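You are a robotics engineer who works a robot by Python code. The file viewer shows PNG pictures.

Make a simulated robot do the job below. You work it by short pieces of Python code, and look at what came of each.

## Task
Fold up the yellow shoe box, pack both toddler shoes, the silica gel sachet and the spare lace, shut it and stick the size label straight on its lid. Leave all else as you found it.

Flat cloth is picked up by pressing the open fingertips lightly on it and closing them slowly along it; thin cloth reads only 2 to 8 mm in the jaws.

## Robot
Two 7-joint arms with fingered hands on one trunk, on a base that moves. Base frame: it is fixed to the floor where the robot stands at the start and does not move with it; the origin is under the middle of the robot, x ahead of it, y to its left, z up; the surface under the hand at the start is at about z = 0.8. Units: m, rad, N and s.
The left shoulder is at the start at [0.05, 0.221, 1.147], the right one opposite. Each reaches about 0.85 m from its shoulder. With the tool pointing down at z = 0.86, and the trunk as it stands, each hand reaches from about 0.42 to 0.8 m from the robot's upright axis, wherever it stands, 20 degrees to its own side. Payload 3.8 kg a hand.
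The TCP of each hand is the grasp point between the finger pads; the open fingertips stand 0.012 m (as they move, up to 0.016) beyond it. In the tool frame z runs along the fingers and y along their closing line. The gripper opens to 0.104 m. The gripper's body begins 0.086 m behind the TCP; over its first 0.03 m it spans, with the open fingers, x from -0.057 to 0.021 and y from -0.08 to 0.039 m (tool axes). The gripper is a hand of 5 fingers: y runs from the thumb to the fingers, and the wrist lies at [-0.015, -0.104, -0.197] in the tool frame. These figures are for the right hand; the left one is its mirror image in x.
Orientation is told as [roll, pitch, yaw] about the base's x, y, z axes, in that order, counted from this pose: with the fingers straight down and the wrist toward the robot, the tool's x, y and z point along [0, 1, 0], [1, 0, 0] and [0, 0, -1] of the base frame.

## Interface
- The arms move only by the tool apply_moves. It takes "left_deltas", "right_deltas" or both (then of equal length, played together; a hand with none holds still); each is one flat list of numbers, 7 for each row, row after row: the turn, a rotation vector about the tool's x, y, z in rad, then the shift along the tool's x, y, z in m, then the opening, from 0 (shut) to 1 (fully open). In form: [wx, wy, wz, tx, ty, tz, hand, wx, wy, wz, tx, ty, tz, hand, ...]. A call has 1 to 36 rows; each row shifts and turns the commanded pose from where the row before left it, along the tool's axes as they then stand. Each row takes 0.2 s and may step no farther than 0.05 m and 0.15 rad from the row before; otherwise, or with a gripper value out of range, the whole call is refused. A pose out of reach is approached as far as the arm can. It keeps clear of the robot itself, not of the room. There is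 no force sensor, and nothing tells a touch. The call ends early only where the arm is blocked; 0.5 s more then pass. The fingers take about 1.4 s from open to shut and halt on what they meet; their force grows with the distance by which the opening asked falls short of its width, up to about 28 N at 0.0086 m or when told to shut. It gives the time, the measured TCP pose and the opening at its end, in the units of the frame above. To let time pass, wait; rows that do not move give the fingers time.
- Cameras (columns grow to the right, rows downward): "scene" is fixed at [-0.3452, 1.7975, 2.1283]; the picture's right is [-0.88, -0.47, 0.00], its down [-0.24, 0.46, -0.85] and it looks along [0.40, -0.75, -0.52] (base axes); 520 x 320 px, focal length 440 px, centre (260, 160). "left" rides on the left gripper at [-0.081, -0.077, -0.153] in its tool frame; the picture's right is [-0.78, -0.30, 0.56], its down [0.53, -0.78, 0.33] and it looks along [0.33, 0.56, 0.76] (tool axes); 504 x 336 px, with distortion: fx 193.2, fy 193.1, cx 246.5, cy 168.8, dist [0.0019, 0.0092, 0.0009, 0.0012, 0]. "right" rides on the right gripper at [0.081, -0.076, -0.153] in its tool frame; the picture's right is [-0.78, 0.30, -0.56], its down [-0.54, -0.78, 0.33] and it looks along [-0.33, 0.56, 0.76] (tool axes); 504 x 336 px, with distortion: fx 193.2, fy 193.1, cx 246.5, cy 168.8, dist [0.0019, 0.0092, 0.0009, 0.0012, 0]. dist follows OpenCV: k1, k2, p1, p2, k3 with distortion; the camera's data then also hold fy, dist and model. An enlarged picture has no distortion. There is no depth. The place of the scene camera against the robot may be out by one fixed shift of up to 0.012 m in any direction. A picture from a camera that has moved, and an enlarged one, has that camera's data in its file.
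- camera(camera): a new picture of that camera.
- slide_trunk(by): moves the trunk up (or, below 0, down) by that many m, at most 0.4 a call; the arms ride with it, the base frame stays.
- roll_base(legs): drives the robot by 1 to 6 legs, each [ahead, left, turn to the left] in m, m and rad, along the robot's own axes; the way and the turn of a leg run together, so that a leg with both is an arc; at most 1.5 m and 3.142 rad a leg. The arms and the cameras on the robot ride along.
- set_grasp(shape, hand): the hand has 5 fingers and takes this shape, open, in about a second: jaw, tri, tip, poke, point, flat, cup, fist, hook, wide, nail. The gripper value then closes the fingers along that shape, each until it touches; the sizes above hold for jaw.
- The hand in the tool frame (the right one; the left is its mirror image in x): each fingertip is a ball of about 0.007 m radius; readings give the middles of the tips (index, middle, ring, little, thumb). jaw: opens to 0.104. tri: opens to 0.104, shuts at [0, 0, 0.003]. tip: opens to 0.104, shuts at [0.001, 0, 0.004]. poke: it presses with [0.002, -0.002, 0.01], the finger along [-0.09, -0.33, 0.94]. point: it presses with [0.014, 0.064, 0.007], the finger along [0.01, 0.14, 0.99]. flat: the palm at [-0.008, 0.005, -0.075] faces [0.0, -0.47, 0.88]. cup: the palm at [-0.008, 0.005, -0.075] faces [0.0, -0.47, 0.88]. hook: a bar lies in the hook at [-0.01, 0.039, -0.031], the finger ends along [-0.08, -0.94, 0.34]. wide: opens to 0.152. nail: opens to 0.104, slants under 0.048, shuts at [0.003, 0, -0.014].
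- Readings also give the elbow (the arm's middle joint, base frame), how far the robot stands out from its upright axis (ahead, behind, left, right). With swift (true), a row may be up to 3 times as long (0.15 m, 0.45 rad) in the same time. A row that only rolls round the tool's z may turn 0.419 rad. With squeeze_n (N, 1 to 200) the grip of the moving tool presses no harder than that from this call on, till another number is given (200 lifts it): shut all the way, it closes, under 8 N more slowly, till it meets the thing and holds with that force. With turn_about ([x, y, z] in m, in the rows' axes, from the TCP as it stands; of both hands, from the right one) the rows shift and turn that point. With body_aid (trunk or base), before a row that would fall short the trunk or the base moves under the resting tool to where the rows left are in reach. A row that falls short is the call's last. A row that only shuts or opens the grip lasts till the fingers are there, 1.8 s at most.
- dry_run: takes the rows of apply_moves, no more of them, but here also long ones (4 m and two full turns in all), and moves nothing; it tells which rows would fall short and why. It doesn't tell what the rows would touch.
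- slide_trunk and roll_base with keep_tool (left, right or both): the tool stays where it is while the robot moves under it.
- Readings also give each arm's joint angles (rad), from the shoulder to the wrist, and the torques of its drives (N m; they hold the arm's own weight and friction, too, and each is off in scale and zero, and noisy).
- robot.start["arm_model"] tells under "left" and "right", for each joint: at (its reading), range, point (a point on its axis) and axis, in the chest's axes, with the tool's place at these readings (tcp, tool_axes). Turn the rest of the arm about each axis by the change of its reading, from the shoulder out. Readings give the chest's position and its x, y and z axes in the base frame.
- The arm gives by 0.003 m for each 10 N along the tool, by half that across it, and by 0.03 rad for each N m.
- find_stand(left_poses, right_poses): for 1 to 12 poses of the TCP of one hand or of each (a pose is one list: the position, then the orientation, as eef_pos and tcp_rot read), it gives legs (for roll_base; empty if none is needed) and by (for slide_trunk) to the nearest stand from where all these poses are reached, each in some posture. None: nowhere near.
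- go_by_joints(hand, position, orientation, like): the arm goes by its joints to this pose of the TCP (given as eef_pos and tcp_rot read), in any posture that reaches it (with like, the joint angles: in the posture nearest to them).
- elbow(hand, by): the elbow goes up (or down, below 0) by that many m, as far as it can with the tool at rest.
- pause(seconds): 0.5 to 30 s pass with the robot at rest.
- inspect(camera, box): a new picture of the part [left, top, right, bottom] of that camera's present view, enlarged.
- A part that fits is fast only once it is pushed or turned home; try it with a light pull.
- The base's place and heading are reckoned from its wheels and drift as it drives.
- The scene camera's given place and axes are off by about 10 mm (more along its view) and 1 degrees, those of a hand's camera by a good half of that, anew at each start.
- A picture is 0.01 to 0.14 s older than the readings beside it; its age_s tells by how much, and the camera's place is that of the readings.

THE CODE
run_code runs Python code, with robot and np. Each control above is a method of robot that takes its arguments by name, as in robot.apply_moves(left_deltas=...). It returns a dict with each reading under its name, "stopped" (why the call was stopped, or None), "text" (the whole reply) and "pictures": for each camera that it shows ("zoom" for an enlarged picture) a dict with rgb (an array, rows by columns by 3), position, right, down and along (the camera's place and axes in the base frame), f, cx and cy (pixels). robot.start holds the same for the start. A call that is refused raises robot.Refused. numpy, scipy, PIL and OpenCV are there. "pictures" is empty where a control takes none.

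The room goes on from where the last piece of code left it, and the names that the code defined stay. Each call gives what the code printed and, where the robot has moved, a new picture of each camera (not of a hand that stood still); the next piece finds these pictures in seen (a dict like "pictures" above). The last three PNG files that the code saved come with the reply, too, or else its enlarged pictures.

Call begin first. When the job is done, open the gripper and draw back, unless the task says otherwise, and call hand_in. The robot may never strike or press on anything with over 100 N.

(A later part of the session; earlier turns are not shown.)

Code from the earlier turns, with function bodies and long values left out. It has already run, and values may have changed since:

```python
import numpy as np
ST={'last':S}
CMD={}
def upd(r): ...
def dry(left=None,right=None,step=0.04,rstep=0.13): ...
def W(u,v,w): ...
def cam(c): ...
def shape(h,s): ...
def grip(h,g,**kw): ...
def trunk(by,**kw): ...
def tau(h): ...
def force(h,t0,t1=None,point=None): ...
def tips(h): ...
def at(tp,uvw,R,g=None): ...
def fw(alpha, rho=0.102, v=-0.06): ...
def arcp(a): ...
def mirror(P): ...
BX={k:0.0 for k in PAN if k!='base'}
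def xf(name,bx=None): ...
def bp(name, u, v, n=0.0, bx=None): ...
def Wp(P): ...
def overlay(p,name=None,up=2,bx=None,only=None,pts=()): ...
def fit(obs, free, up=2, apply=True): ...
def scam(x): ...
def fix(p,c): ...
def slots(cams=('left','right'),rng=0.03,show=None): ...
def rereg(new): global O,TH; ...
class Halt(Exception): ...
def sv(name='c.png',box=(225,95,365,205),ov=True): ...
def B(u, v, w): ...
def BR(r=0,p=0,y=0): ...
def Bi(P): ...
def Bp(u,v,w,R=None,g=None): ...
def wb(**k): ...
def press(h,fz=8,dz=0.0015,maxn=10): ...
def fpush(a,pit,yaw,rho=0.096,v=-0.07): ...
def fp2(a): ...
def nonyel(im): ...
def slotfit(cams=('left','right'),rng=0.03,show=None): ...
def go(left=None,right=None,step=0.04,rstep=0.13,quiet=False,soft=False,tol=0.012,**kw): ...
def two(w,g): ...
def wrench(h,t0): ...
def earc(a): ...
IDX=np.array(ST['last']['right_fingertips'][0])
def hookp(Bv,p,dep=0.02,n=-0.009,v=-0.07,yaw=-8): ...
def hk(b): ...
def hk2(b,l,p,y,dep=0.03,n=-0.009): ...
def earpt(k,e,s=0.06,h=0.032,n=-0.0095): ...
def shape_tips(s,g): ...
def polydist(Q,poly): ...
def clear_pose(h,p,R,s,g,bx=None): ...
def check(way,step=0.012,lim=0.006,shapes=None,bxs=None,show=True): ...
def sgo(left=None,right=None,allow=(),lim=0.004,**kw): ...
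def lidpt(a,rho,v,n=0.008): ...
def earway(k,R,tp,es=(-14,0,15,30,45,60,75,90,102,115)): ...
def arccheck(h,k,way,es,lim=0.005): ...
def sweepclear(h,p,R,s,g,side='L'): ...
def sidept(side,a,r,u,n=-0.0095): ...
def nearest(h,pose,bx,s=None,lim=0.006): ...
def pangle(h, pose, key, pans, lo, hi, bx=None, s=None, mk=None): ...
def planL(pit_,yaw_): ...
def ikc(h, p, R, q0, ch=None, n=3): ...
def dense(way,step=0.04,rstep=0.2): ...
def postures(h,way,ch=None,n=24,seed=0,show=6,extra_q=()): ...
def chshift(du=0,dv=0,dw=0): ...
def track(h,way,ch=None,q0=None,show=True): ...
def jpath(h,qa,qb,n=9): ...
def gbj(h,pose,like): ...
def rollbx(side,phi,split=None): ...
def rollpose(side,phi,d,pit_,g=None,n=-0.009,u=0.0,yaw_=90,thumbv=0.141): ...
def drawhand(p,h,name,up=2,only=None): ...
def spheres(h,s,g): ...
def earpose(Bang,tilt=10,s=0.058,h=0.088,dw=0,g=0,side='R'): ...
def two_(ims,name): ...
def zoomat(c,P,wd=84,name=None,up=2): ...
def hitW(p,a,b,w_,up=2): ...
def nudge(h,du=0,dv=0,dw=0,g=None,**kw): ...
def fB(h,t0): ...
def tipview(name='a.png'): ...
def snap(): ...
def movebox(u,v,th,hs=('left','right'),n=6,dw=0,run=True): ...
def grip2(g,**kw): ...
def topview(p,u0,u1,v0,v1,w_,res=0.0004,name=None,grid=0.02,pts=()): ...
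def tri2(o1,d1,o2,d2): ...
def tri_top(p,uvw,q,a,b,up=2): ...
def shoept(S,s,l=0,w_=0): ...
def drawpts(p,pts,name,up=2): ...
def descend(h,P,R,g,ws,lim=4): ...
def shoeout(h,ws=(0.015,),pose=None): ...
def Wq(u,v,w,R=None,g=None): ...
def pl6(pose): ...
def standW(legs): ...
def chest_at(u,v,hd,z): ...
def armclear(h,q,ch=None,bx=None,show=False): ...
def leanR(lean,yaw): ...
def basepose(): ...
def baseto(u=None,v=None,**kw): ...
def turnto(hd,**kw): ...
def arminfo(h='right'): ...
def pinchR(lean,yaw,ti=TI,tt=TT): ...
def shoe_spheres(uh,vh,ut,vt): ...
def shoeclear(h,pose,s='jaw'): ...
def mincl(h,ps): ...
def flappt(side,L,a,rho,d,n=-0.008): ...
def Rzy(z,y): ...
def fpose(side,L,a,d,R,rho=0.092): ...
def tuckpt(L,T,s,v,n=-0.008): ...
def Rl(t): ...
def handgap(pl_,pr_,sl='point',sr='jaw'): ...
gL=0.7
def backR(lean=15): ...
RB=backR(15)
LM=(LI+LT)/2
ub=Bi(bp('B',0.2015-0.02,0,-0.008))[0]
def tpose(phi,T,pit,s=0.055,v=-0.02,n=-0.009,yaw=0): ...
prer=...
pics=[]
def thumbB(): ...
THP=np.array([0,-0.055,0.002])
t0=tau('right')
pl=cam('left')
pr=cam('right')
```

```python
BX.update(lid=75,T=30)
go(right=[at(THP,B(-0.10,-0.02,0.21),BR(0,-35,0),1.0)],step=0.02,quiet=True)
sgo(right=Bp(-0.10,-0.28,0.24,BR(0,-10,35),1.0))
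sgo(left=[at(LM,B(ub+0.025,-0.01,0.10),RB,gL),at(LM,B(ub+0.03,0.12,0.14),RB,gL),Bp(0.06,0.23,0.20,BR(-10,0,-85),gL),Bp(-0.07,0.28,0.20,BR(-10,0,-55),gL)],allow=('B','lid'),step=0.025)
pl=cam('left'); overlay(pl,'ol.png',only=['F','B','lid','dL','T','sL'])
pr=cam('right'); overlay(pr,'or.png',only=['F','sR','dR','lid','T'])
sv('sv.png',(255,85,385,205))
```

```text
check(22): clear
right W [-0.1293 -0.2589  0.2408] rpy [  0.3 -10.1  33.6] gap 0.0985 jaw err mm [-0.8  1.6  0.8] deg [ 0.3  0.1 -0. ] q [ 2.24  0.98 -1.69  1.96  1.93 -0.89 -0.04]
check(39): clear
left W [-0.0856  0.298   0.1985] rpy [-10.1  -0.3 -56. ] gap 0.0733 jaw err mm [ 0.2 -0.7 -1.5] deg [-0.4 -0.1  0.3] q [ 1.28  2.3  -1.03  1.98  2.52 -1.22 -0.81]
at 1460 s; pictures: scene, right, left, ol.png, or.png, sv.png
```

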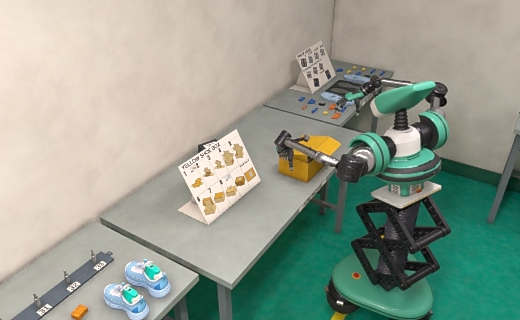

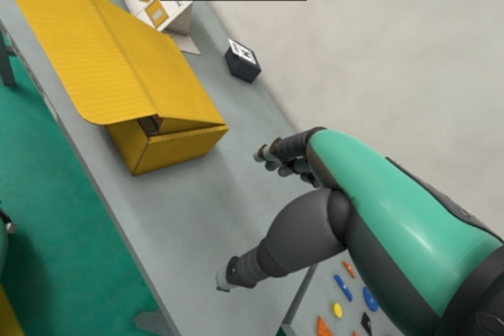

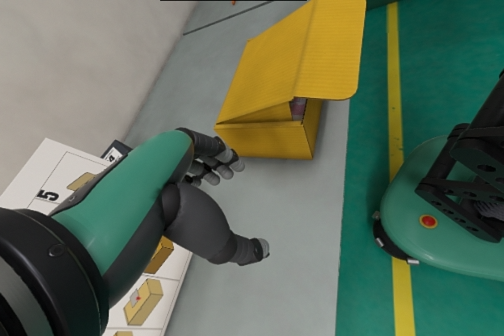

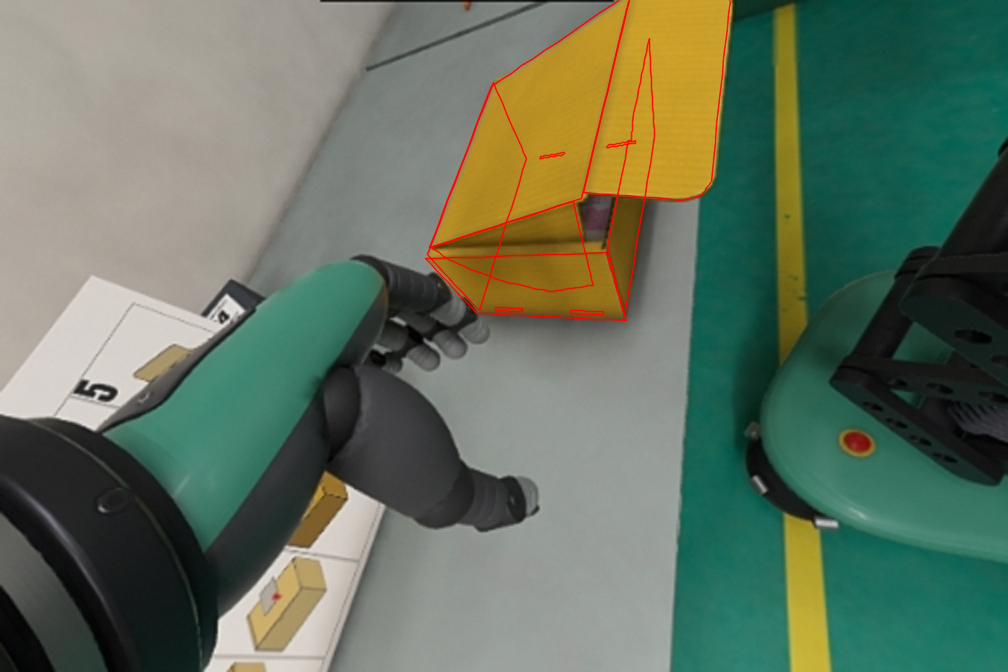

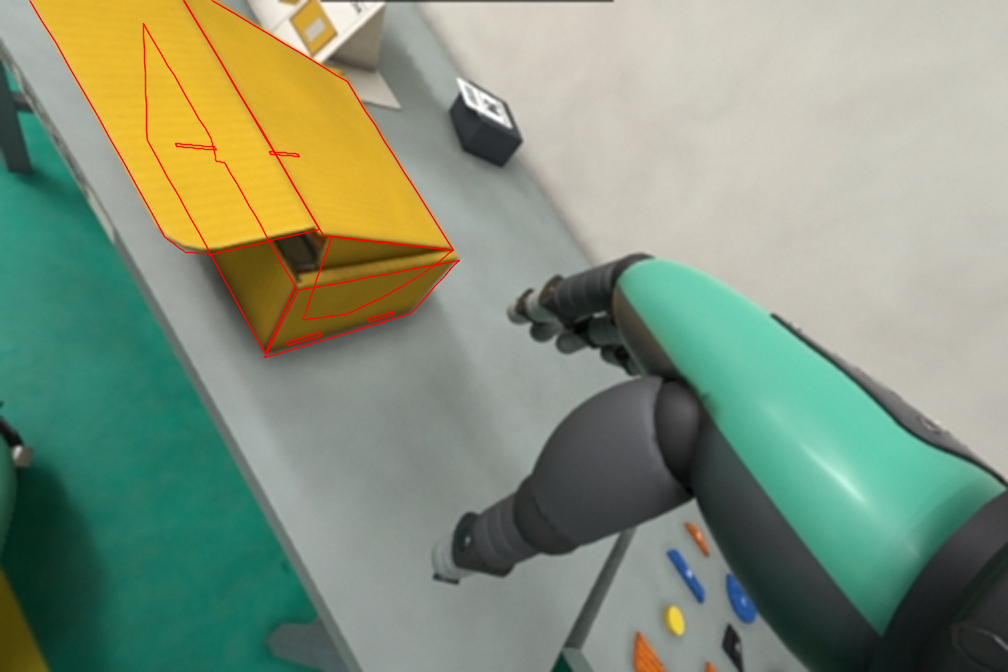

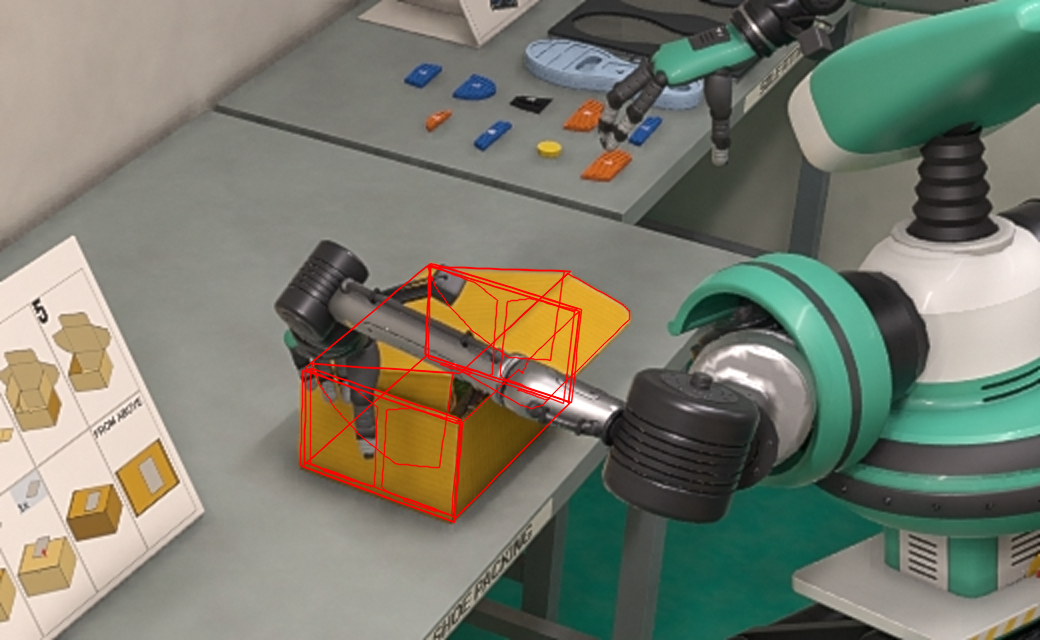

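```python
shape('right','point')
def Rr(t): return Rzy((1-t)*np.array([-0.05,0.98,-0.16])+t*np.array([0.25,0.93,-0.25]),[1,0,0.0])
stl=[(75,30),(65,27),(50,24),(35,24),(20,24),(5,24),(-10,24),(-25,24)]
wayr=[at(IDX,tuckpt(L,T,0.035,-0.098,0.0085),Rr(min(1,max(0,(60-L)/70))),1.0) for L,T in stl]
prer=[at(IDX,tuckpt(75,30,0.035,-0.19,0.012),Rr(0),1.0),at(IDX,tuckpt(75,30,0.035,-0.098,0.016),Rr(0),1.0)]
qs=track('right',[(CMD['right'][0],CMD['right'][1],1.0)]+prer+wayr)
for (L,T),ps in zip(stl,wayr): print(L,nearest('right',ps,wb(lid=L,T=T),'point',lim=0.012))
check(dict(right=prer),lim=0.012); dry(right=prer+wayr)
# left pinch path
def ppose(L,T,s=0.045,v=0.03,g=0.0,yaw=0):
    return (W(*tuckpt(L,T,s,v,0.0)),BR(0,-(L+T),yaw),g)
stp=[(-25,24),(-33,32),(-38,50),(-38,70),(-38,90),(-38,107)]
wayp=[ppose(L,T) for L,T in stp]
for (L,T),ps in zip(stp,wayp): print(L,T,nearest('left',ps,wb(lid=L,T=T),'jaw',lim=0.02))
qs=track('left',[ppose(-25,24,0.11)]+wayp,q0=[1.7,0.5,-0.9,1.2,1.0,-1.7,0.6]); print(qs[::2].round(2))
print(handgap(ppose(-25,24,g=0.3),wayr[-1],'jaw','point'))
```

```text
err 0.000 margins [0.78 0.74 0.94 0.24 0.31 1.09 1.32] at [ 0 25  0 14  8  0 21] of 26 end [ 1.6   0.34 -1.23  1.49  1.3  -0.42  1.42]
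75 [('idx', 'T', -3), ('thumb', 'T', 7)]
65 [('idx', 'T', -3), ('thumb', 'T', 5)]
50 [('idx', 'T', -2), ('thumb', 'T', 7)]
35 [('idx', 'T', -1)]
20 [('idx', 'T', -1)]
5 [('idx', 'T', -1)]
-10 [('idx', 'T', -1)]
-25 [('ring', 'dR', 11), ('idx', 'T', -1)]
check(27): r idx-T 4@26; r thumb-T 5@26
every row is in reach
right fingertips at the last pose, as now bent (base frame): [[0.558, -0.189, 1.105], [0.474, -0.221, 1.09], [0.47, -0.231, 1.077], [0.467, -0.234, 1.065], [0.522, -0.204, 1.115]]
-25 24 [('ring', 'T', -2), ('idx', 'T', -2), ('thumb', 'T', -3), ('mid', 'T', -2), ('lit', 'T', 0)]
-33 32 [('ring', 'T', -2), ('idx', 'T', -2), ('thumb', 'T', -3), ('mid', 'T', -2), ('lit', 'T', 0)]
-38 50 [('ring', 'T', -2), ('idx', 'T', -2), ('thumb', 'T', -3), ('mid', 'T', -2), ('lit', 'T', 0)]
-38 70 [('ring', 'T', -2), ('idx', 'T', -2), ('thumb', 'T', -3), ('mid', 'T', -2), ('lit', 'T', 0)]
-38 90 [('ring', 'T', -2), ('idx', 'T', -2), ('thumb', 'T', -3), ('mid', 'T', -2), ('lit', 'T', 0)]
-38 107 [('ring', 'T', -2), ('idx', 'T', -2), ('thumb', 'T', -3), ('mid', 'T', -2), ('lit', 'T', 0)]
err 0.000 margins [0.9  1.13 1.18 0.29 1.74 0.15 1.34] at [ 0  0 11 10  2  0 11] of 12 end [ 1.48  1.27 -1.38  2.22 -0.43 -1.37  1.66]
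[[ 2.06  0.72 -1.05  1.22  1.01 -1.86  0.68]
 [ 2.02  0.88 -1.21  1.43  1.12 -1.73  0.82]
 [ 2.    0.93 -1.26  1.5   1.05 -1.6   0.86]
 [ 1.91  1.08 -1.28  1.82  0.81 -1.46  1.06]
 [ 1.77  1.22 -1.31  2.11  0.37 -1.37  1.31]
 [ 1.58  1.27 -1.36  2.23 -0.17 -1.35  1.55]]
0.111
at 1462 s; pictures: scene, right
```

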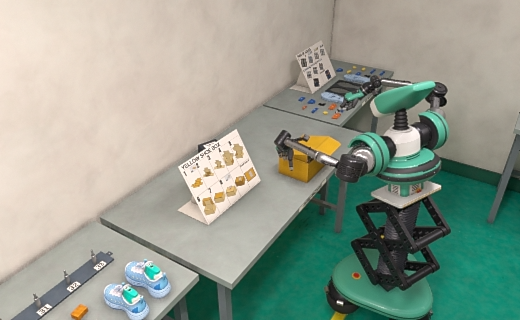

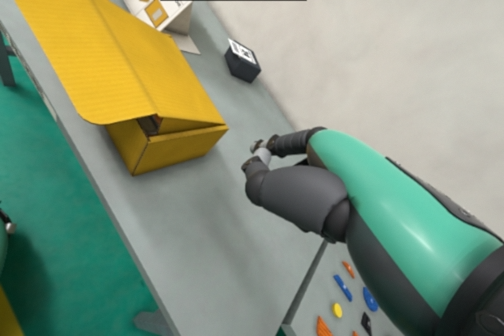

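```python
IDX2=np.array(ST['last']['right_fingertips'][0]); print(ST['last']['right_fingertips'])
sgo(right=prer[0],step=0.025); arminfo()
sgo(right=prer[1],step=0.012,lim=0.002)
pr=cam('right'); overlay(pr,'or.png',only=['F','sR','dR','lid','T'])
```

```text
[[0.0144, 0.0625, 0.0016], [-0.01, -0.0081, -0.0525], [-0.0247, -0.0109, -0.0589], [-0.0377, -0.0105, -0.0602], [0.0192, 0.0327, -0.0272]]
check(19): clear
right W [-0.1979 -0.1748  0.1276] rpy [80.5  0.6  1.8] gap 0.0 point err mm [-0.3  0.1 -1.4] deg [-0.2  0.1  0.3] q [ 1.19  1.2  -1.35  2.13  2.83 -0.45 -0.2 ]
right arm clear 0.125 to table; elbow [-0.591 -0.505  0.214] [-0.591 -0.502  0.211] q [ 1.19  1.2  -1.35  2.13  2.83 -0.45 -0.2 ]
check(8): clear
right W [-0.1952 -0.083   0.1244] rpy [80.6  0.7  1.9] gap 0.0 point err mm [-0.7 -0.1 -0.7] deg [-0.1  0.3  0.4] q [ 1.2   1.01 -1.42  2.23  2.4  -0.18  0.16]
at 1466 s; pictures: scene, right, or.png
```

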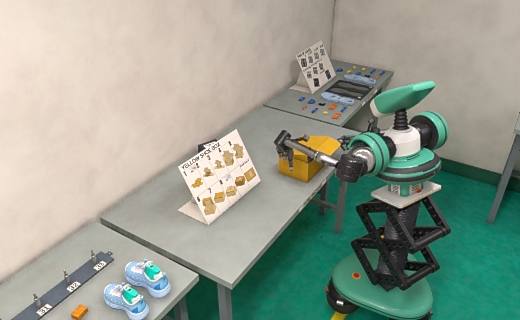

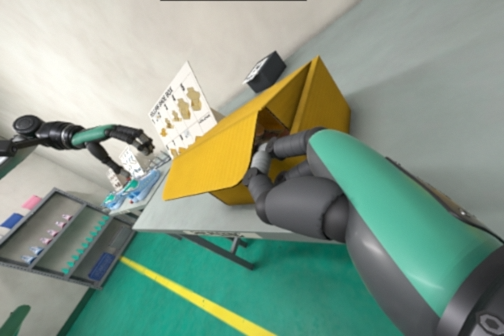

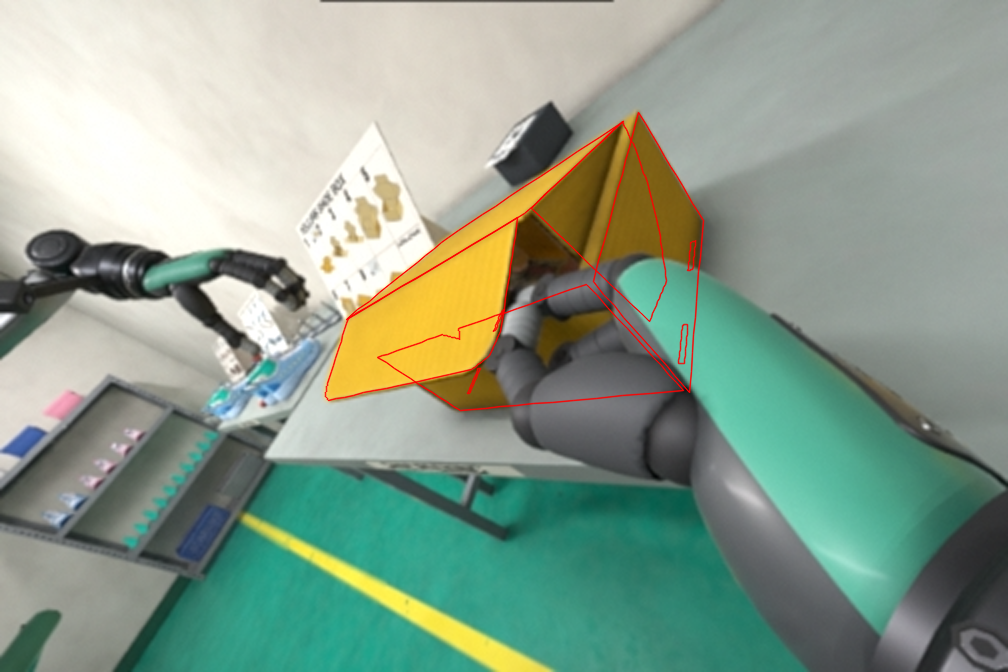

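```python
go(right=wayr[:4],step=0.015,rstep=0.06)
pr=cam('right'); overlay(pr,'or0.png',bx=wb(lid=35,T=24),only=['F','sR','dR','lid','T'])
go(right=wayr[4:],step=0.015,rstep=0.06)
BX.update(lid=-25,T=24)
pr=cam('right'); overlay(pr,'or.png',only=['F','sR','dR','dL','lid','T'])
sv('sv.png',(255,85,385,205))
```

```text
right W [-0.1314 -0.0774  0.2527] rpy [78.9 -0.2 -4.1] gap 0.0957 point err mm [-0.3  0.7 -1.5] deg [0.2 0.5 0.5] q [ 2.05  0.87 -1.86  2.2   2.44  0.02  0.67]
right W [ 0.0668 -0.0711  0.2871] rpy [ 75.5  -3.4 -15. ] gap 0.0 point err mm [-0.8  0.6 -1.5] deg [0.1 0.3 0.3] q [ 2.11  0.35 -1.87  1.48  2.43 -0.01  0.82]
at 1473 s; pictures: scene, right, or0.png, or.png, sv.png
```

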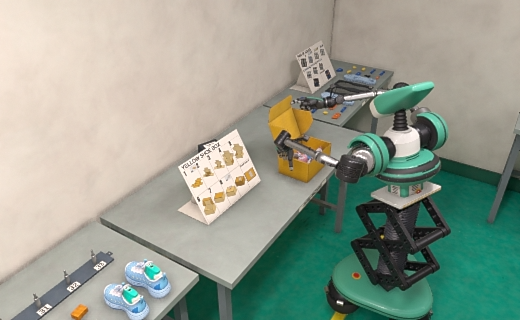

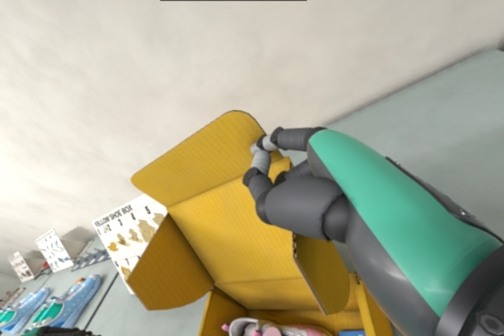

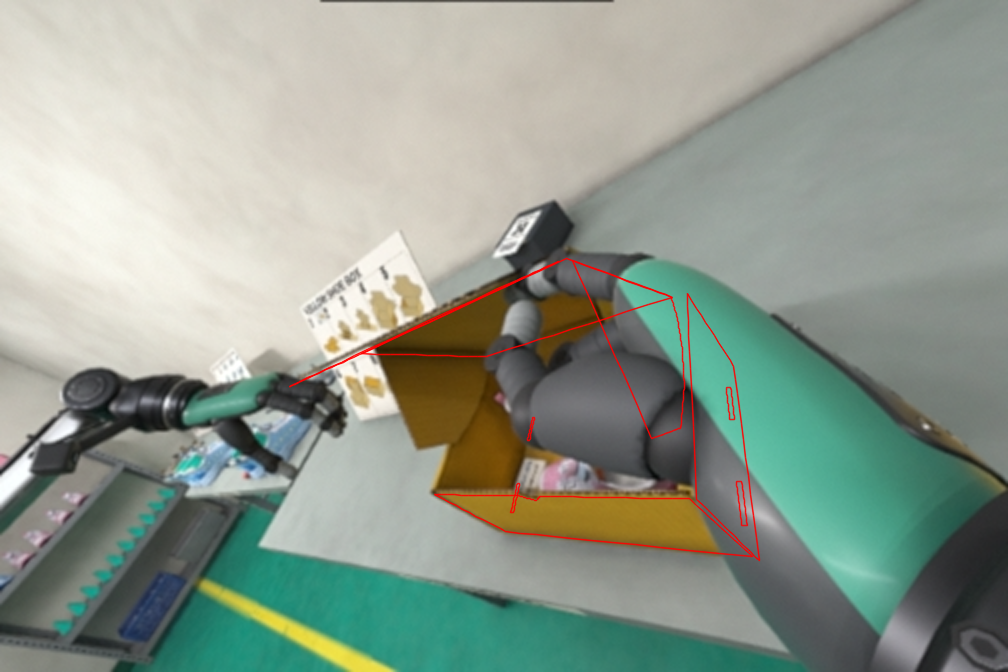

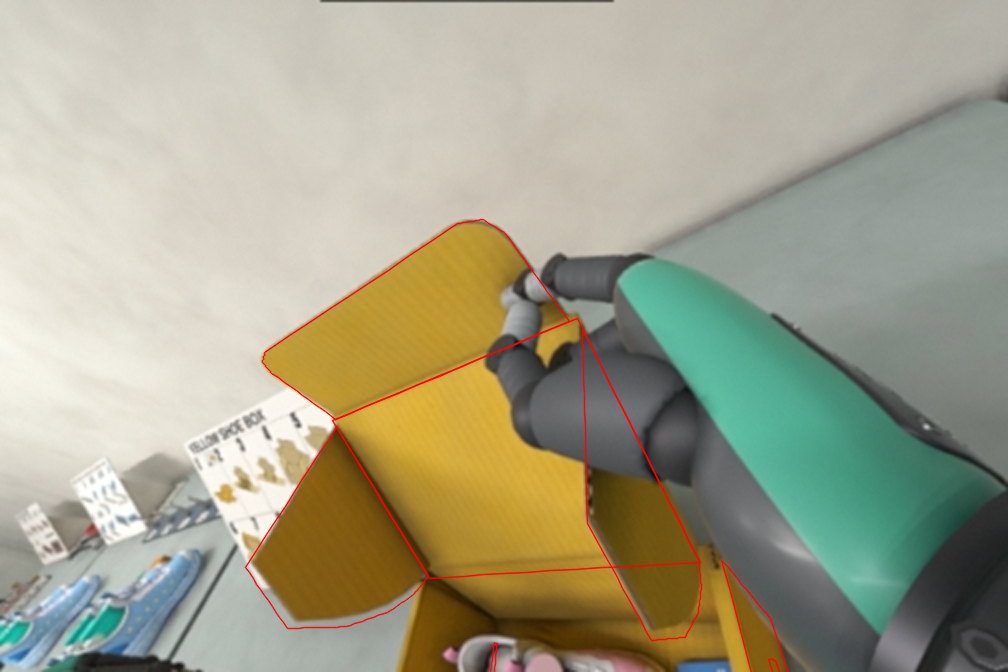

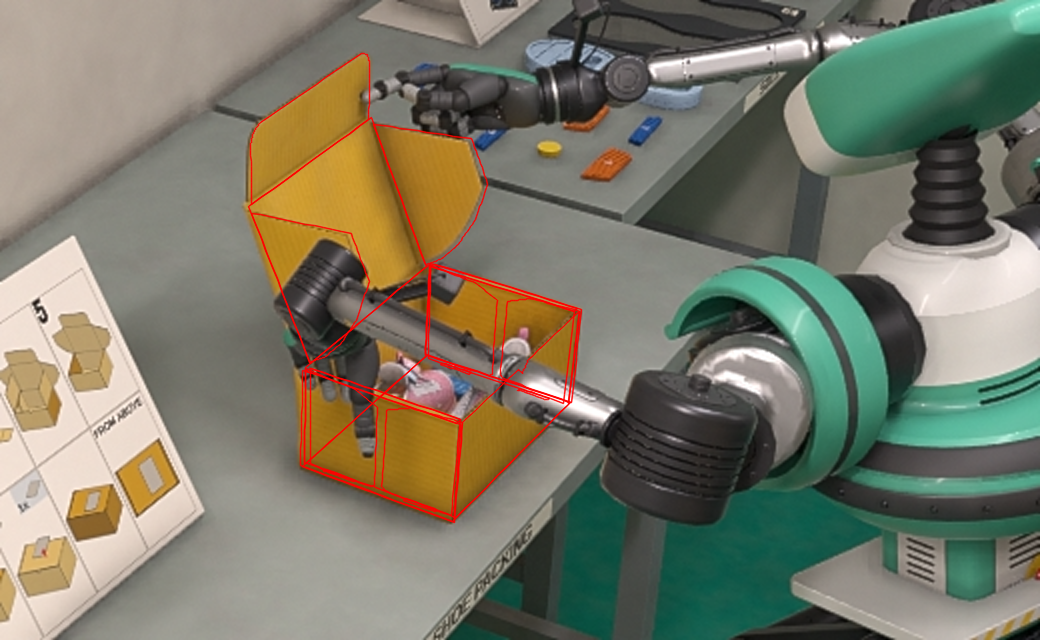

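```python
BX.update(lid=-26,T=25)
prel=[Bp(-0.02,0.27,0.33,BR(0,0,-35),0.4),ppose(-26,25,0.125,0.14,0.35,-15),ppose(-26,25,0.11,0.03,0.35)]
track('left',[(CMD['left'][0],CMD['left'][1],0.5)]+prel)
sgo(left=prel)
sgo(left=ppose(-26,25,0.05,g=0.35),step=0.015)
pl=cam('left'); overlay(pl,'ol.png',only=['F','sR','dR','dL','lid','T'])
pr=cam('right'); overlay(pr,'or.png',only=['F','sR','dR','dL','lid','T'])
```

```text
err 0.000 margins [0.71 0.13 1.51 0.53 0.43 0.48 2.24] at [13 13  0  0  0  6 13] of 14 end [-0.44  2.44  1.02  1.19  1.7  -1.45  0.76]
check(42): clear
left W [0.1443 0.0443 0.3775] rpy [-0.2  1.1 -1.6] gap 0.0367 jaw err mm [-0.1  0.9 -1.5] deg [-0.2  0.2 -0.3] q [-0.3   2.52  0.72  1.21  1.92 -1.31  0.73]
check(5): clear
left W [0.1438 0.0433 0.3192] rpy [-0.2  1.1 -1.6] gap 0.0367 jaw err mm [ 0.9 -0.2  0.1] deg [-0.2  0.2 -0.3] q [-0.38  2.39  0.81  1.39  1.74 -1.27  0.86]
at 1478 s; pictures: scene, right, left, ol.png, or.png
```

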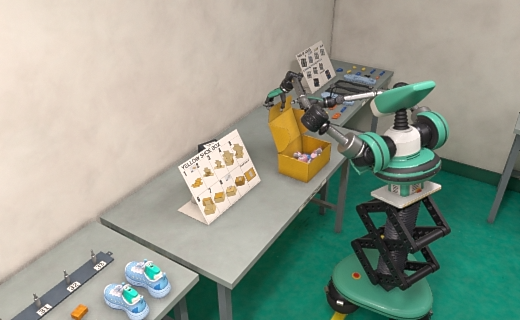

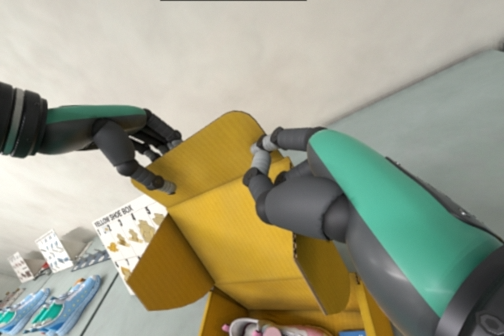

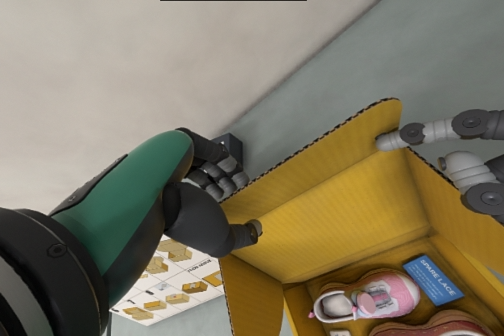

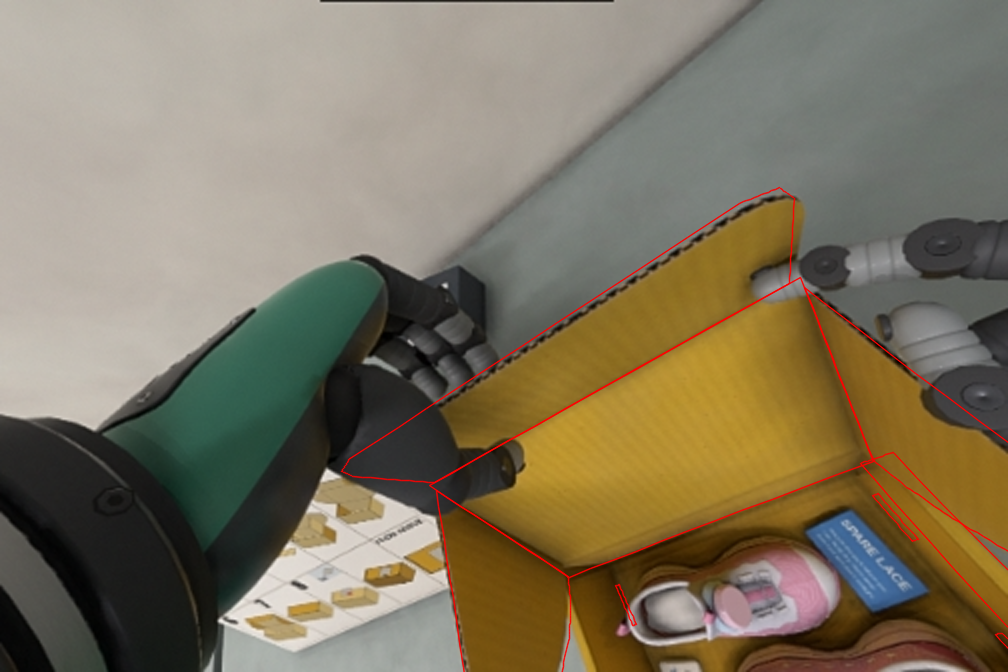

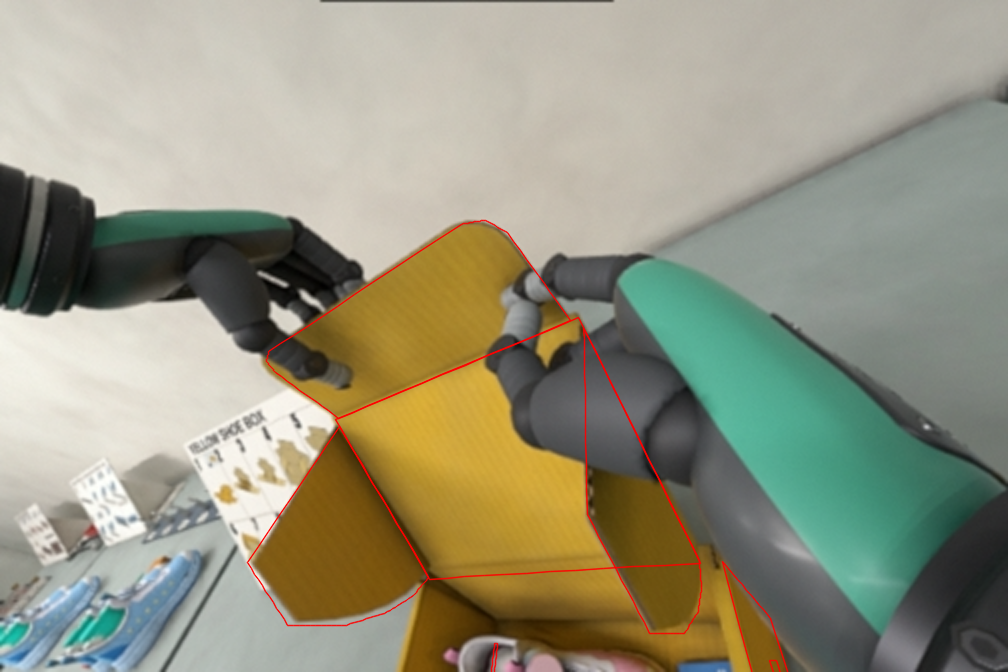

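```python
topview(pl,-0.10,0.09,-0.13,0.15,0.016,0.0003,'top.png',grid=0.02)
stp=[(-26,25),(-33,32),(-38,50),(-38,70),(-38,90),(-38,107)]
wayp=[ppose(L,T,0.05) for L,T in stp]
qs=track('left',wayp); print(qs[::2].round(2)); r=dry(left=wayp)
if 'every row is in reach' in r['text']:
    grip('left',0.0,squeeze_n=12); grip('left',0.0); print(ST['last']['left_fingertips'])
    go(right=[at(IDX,tuckpt(-26,25,0.035,-0.105,0.02),Rr(1),1.0),at(IDX,tuckpt(-26,25,0.035,-0.19,0.04),Rr(0.6),1.0)],step=0.02)
    pr=cam('right'); overlay(pr,'or.png',only=['F','sR','dR','dL','lid','T'])
```

```text
err 0.000 margins [0.56 0.21 1.61 0.28 1.18 0.5  0.98] at [9 1 1 8 0 9 9] of 10 end [-0.59  2.06  0.59  2.24 -0.23 -1.51  2.03]
[[-0.43  2.36  0.89  1.4   1.68 -1.31  0.88]
 [-0.48  2.29  0.94  1.49  1.5  -1.24  0.97]
 [-0.39  2.16  0.84  1.82  1.1  -1.15  1.28]
 [-0.37  2.06  0.72  2.12  0.53 -1.21  1.65]
 [-0.49  2.04  0.62  2.24 -0.   -1.39  1.93]]
every row is in reach
left fingertips at the last pose, as now bent (base frame): [[0.576, -0.072, 1.09], [0.578, -0.055, 1.09], [0.576, -0.038, 1.093], [0.567, -0.021, 1.099], [0.558, -0.064, 1.043]]
[[-0.0061, 0.0031, 0.0038], [0.012, 0.0039, 0.0027], [0.0285, 0.003, 0.0004], [0.0428, 0.0017, -0.0122], [0.0006, -0.0097, 0.003]]
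right W [ 0.0348 -0.1693  0.2887] rpy [77.6 -1.9 -8.3] gap 0.0 point err mm [-0.4  0.3 -1.6] deg [ 0.1 -0.3  0.4] q [ 1.74  0.59 -1.41  1.45  2.41 -0.44  0.51]
at 1482 s; pictures: scene, right, left, top.png, or.png
```

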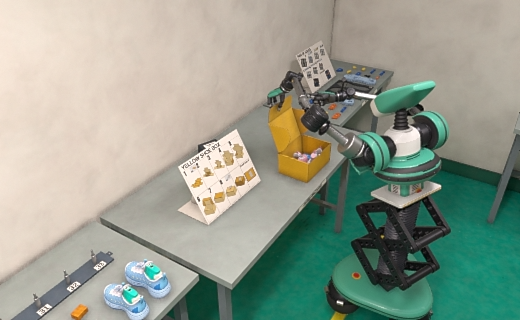

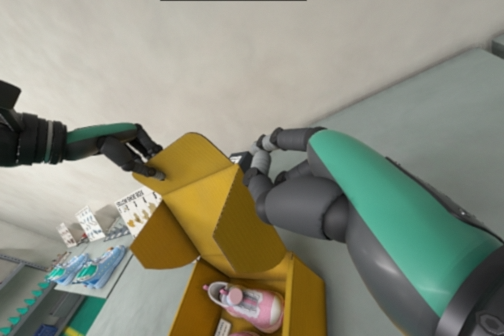

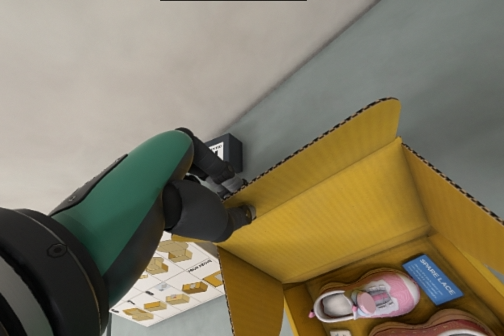

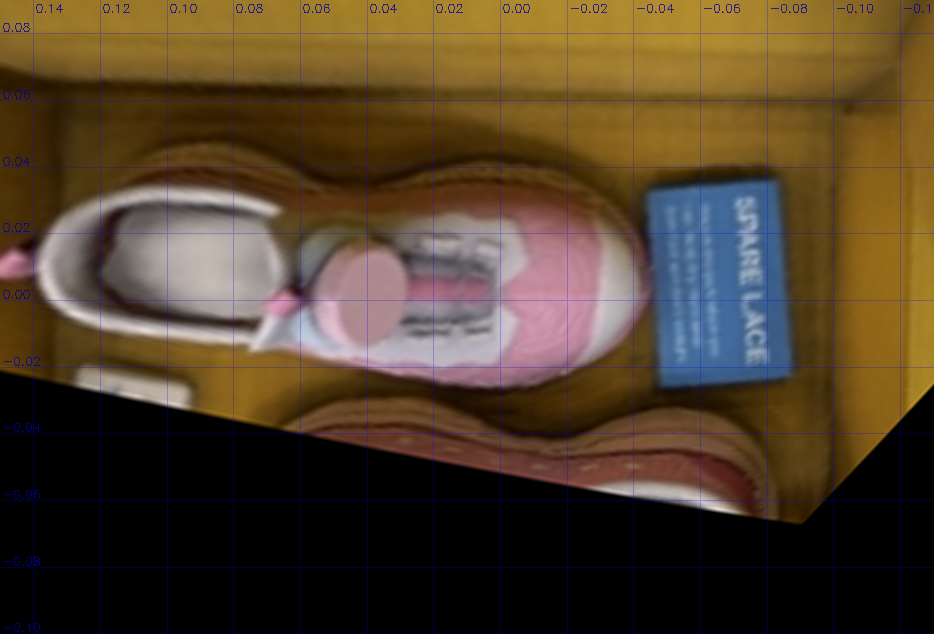

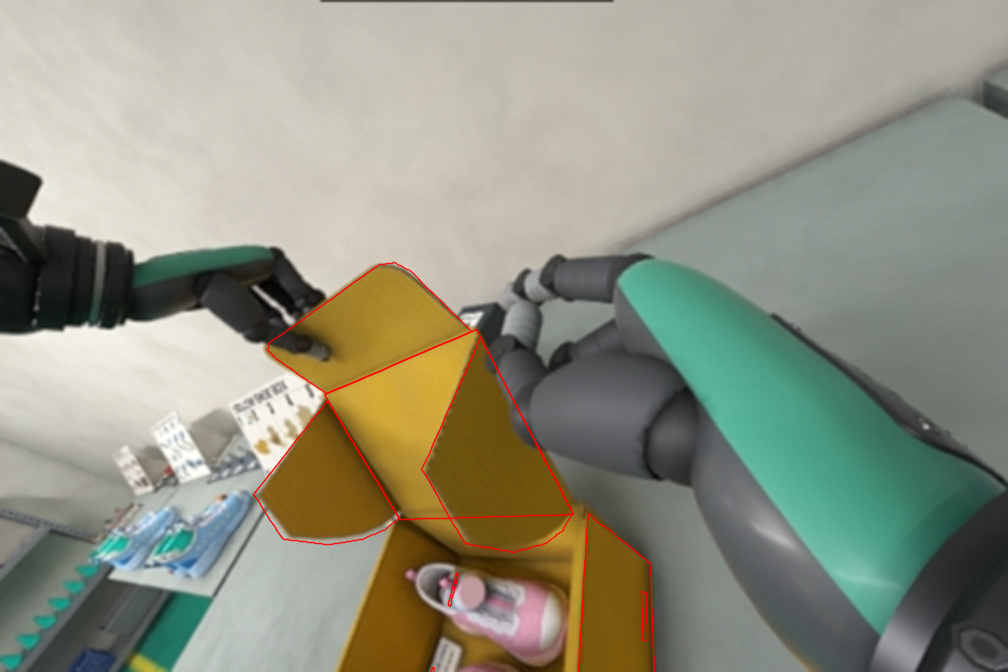

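```python
go(right=at(IDX,B(0.08,-0.27,0.28),Rr(0.6),1.0),quiet=True)
t0=tau('left')
go(left=wayp[1:4],step=0.01,rstep=0.07,quiet=True); print(fB('left',t0))
go(left=wayp[4:],step=0.01,rstep=0.07); print(fB('left',t0))
BX.update(lid=-38,T=107)
pr=cam('right'); overlay(pr,'or.png',only=['F','sR','dR','dL','lid','T'])
zr=zoomat('right',tuckpt(-38,107,0.03,-0.11,0),130); overlay(zr,'zr.png',only=['dR','lid','T'])
sv('sv.png',(255,85,385,205))
```

```text
[-0.1 -1.5  6.5]
left W [0.125  0.0415 0.272 ] rpy [  0.  -69.2  -1.7] gap 0.0 jaw err mm [-0.  -2.3  3.7] deg [-0.  -0.2 -0.4] q [-0.46  2.17  0.44  2.23 -0.17 -1.52  2.14]
[ 8.9 -3.7  3.2]
at 1488 s; pictures: scene, right, left, or.png, zr.png, sv.png
```

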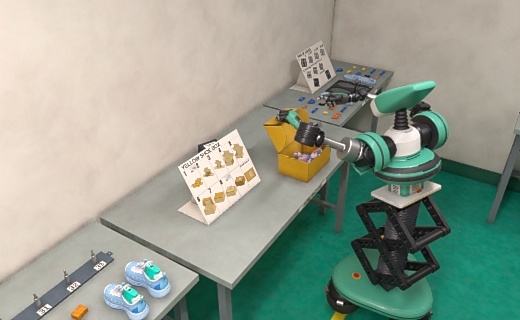

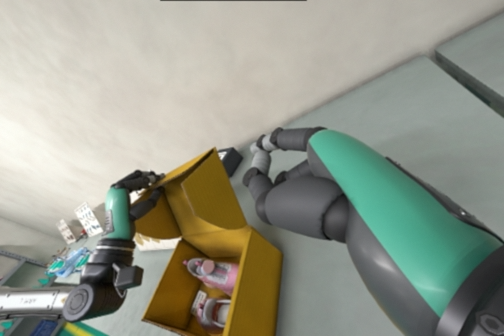

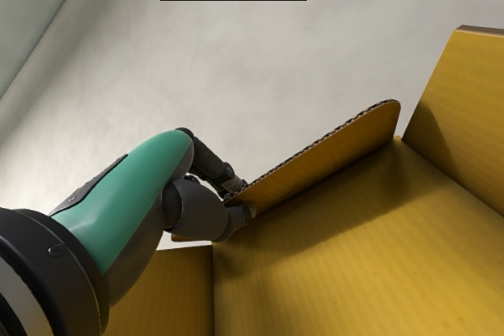

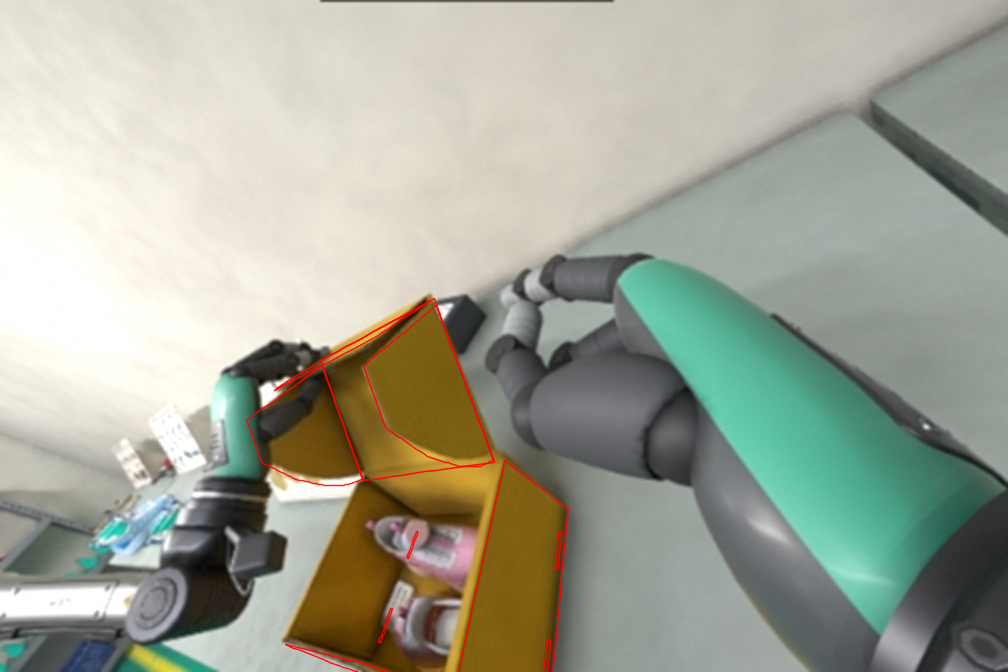

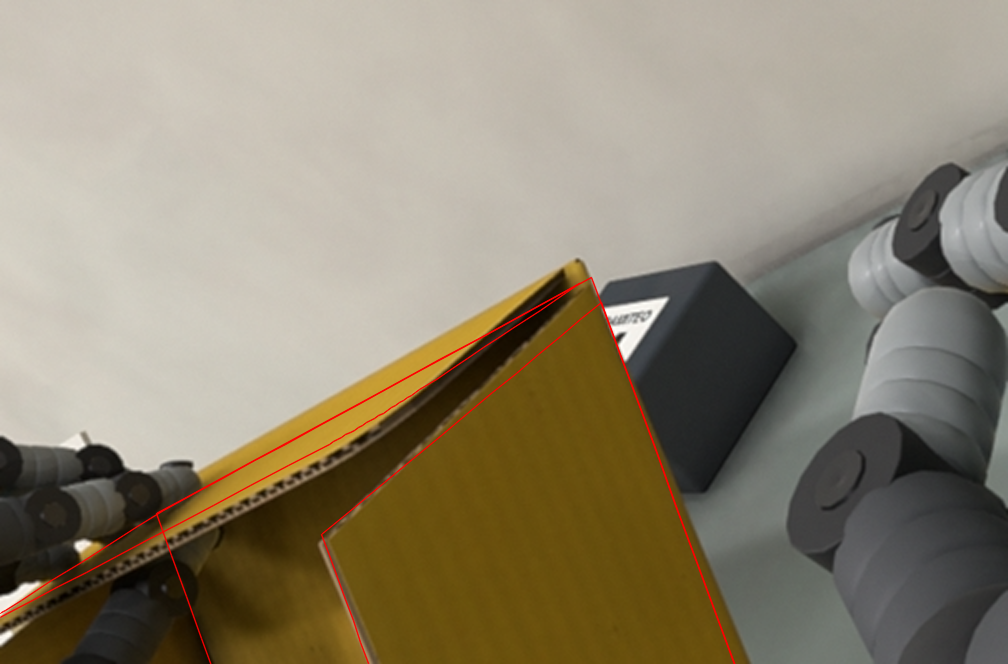

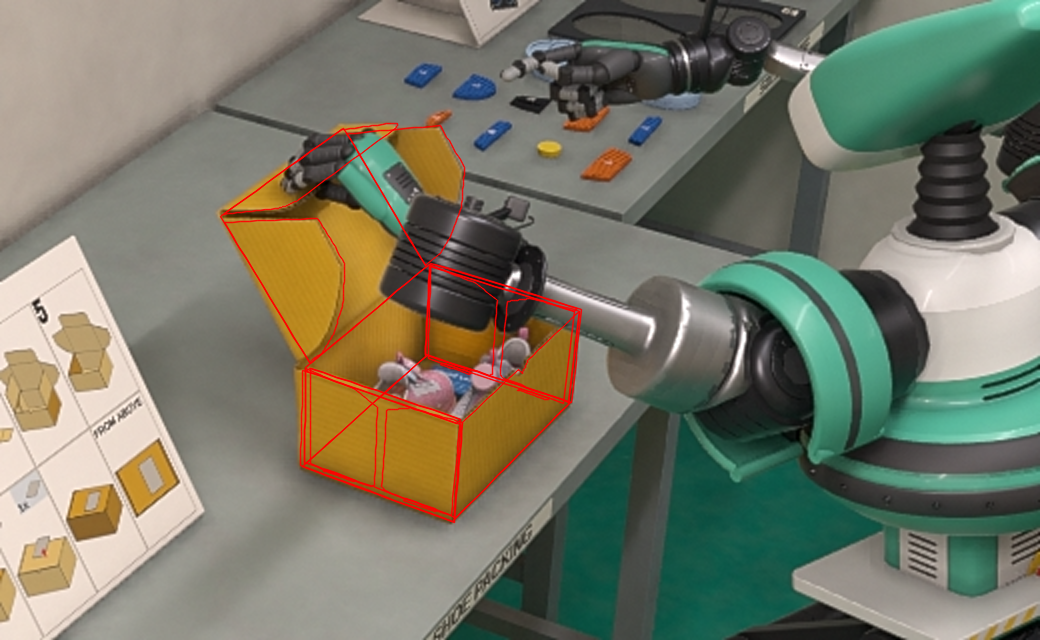

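```python
upd(robot.pause(seconds=8))
wayb=[ppose(-34,97,0.05),ppose(-28,88,0.05),ppose(-22,81,0.05)]
go(left=wayb,step=0.01,rstep=0.07)
grip('left',0.35)
BX.update(lid=-20,T=81)
pr=cam('right'); overlay(pr,'or.png',only=['F','sR','dR','dL','lid','T'])
out=[ppose(-22,81,0.11,g=0.35),Bp(-0.03,0.12,0.38,BR(0,-45,-15),0.35)]
track('left',[(CMD['left'][0],CMD['left'][1],0.35)]+out); dry(left=out);
```

```text
left W [0.0891 0.045  0.3006] rpy [  0.1 -59.1  -1.5] gap 0.0 jaw err mm [1.1 0.3 0.5] deg [ 0.1 -0.1 -0.1] q [-0.24  2.07  0.49  2.37  0.15 -1.44  1.92]
err 0.039 margins [0.89 0.03 2.02 0.03 1.32 0.51 1.02] at [0 5 1 2 6 2 3] of 7 end [ 1.21  2.54 -0.37  2.48  1.54 -0.47  1.  ]
left hand would fall short: row 3, 4, 5, 6 (row 3: joint 4 at its end (1 is at the shoulder); short by 0.036 m and 0.087 rad; the last pose is in reach with the trunk moved by -0.05 m; with body_aid the robot looks for a place from which the rows are in reach)
left fingertips at the last pose, as now bent (base frame): [[0.413, 0.028, 1.197], [0.419, 0.044, 1.195], [0.422, 0.06, 1.198], [0.421, 0.078, 1.209], [0.381, 0.047, 1.16]]
at 1499 s; pictures: scene, left, or.png
```

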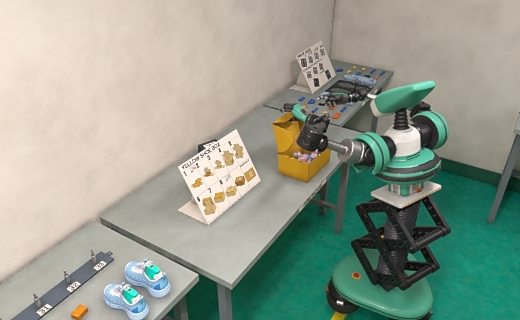

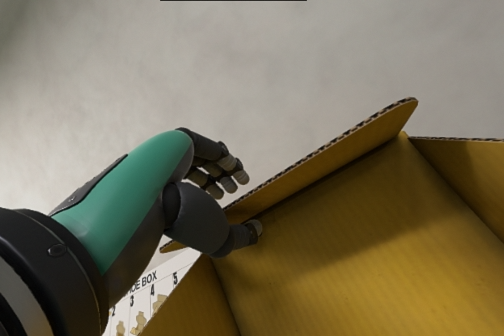

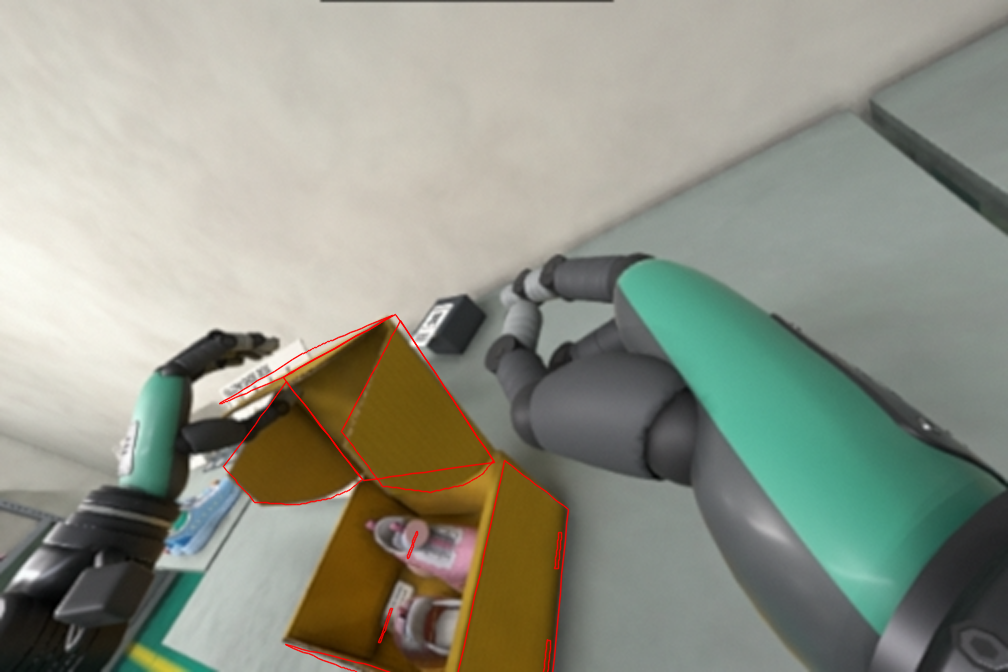

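```python
BX.update(lid=-20,T=87)
p1=(W(*tuckpt(-20,87,0.10,-0.02,-0.002)),BR(0,-56,0),0.35)
p2=Bp(0.035,-0.02,0.35,BR(0,-30,-5),0.35); p3=Bp(0.03,0.12,0.37,BR(0,-8,-30),0.35); p4=Bp(0.0,0.29,0.27,BR(0,0,-65),0.5)
out=[p1,p2,p3,p4]
qs=track('left',[(CMD['left'][0],CMD['left'][1],0.35)]+out); r=dry(left=out); check(dict(left=out),lim=0.01)
if 'every row is in reach' in r['text']:
    sgo(left=out,step=0.02,rstep=0.1,lim=0.002)
    zr=zoomat('right',tuckpt(-20,87,0.03,-0.11,0),130); overlay(zr,'zr.png',only=['dR','lid','T'])
    pl=cam('left'); overlay(pl,'ol.png',only=['F','sL','dR','dL','lid','T'])
```

```text
err 0.000 margins [0.81 0.34 1.44 0.08 1.   0.13 1.1 ] at [ 2  2 14  2 14 14  2] of 15 end [-0.1   1.33  1.12  1.68  1.86 -1.88 -0.6 ]
every row is in reach
left fingertips at the last pose, as now bent (base frame): [[0.444, 0.181, 1.067], [0.46, 0.188, 1.066], [0.475, 0.193, 1.07], [0.491, 0.196, 1.082], [0.432, 0.232, 1.067]]
check(42): l thumb-T 10@0
check(42): clear
left W [-0.0148  0.3072  0.2687] rpy [ -0.2  -0.2 -66.3] gap 0.052 jaw err mm [ 0.8  0.1 -1.3] deg [-0.3  0.1 -0. ] q [ 0.1   1.3   0.97  1.68  1.82 -1.92 -0.58]
at 1505 s; pictures: scene, left, zr.png, ol.png
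```

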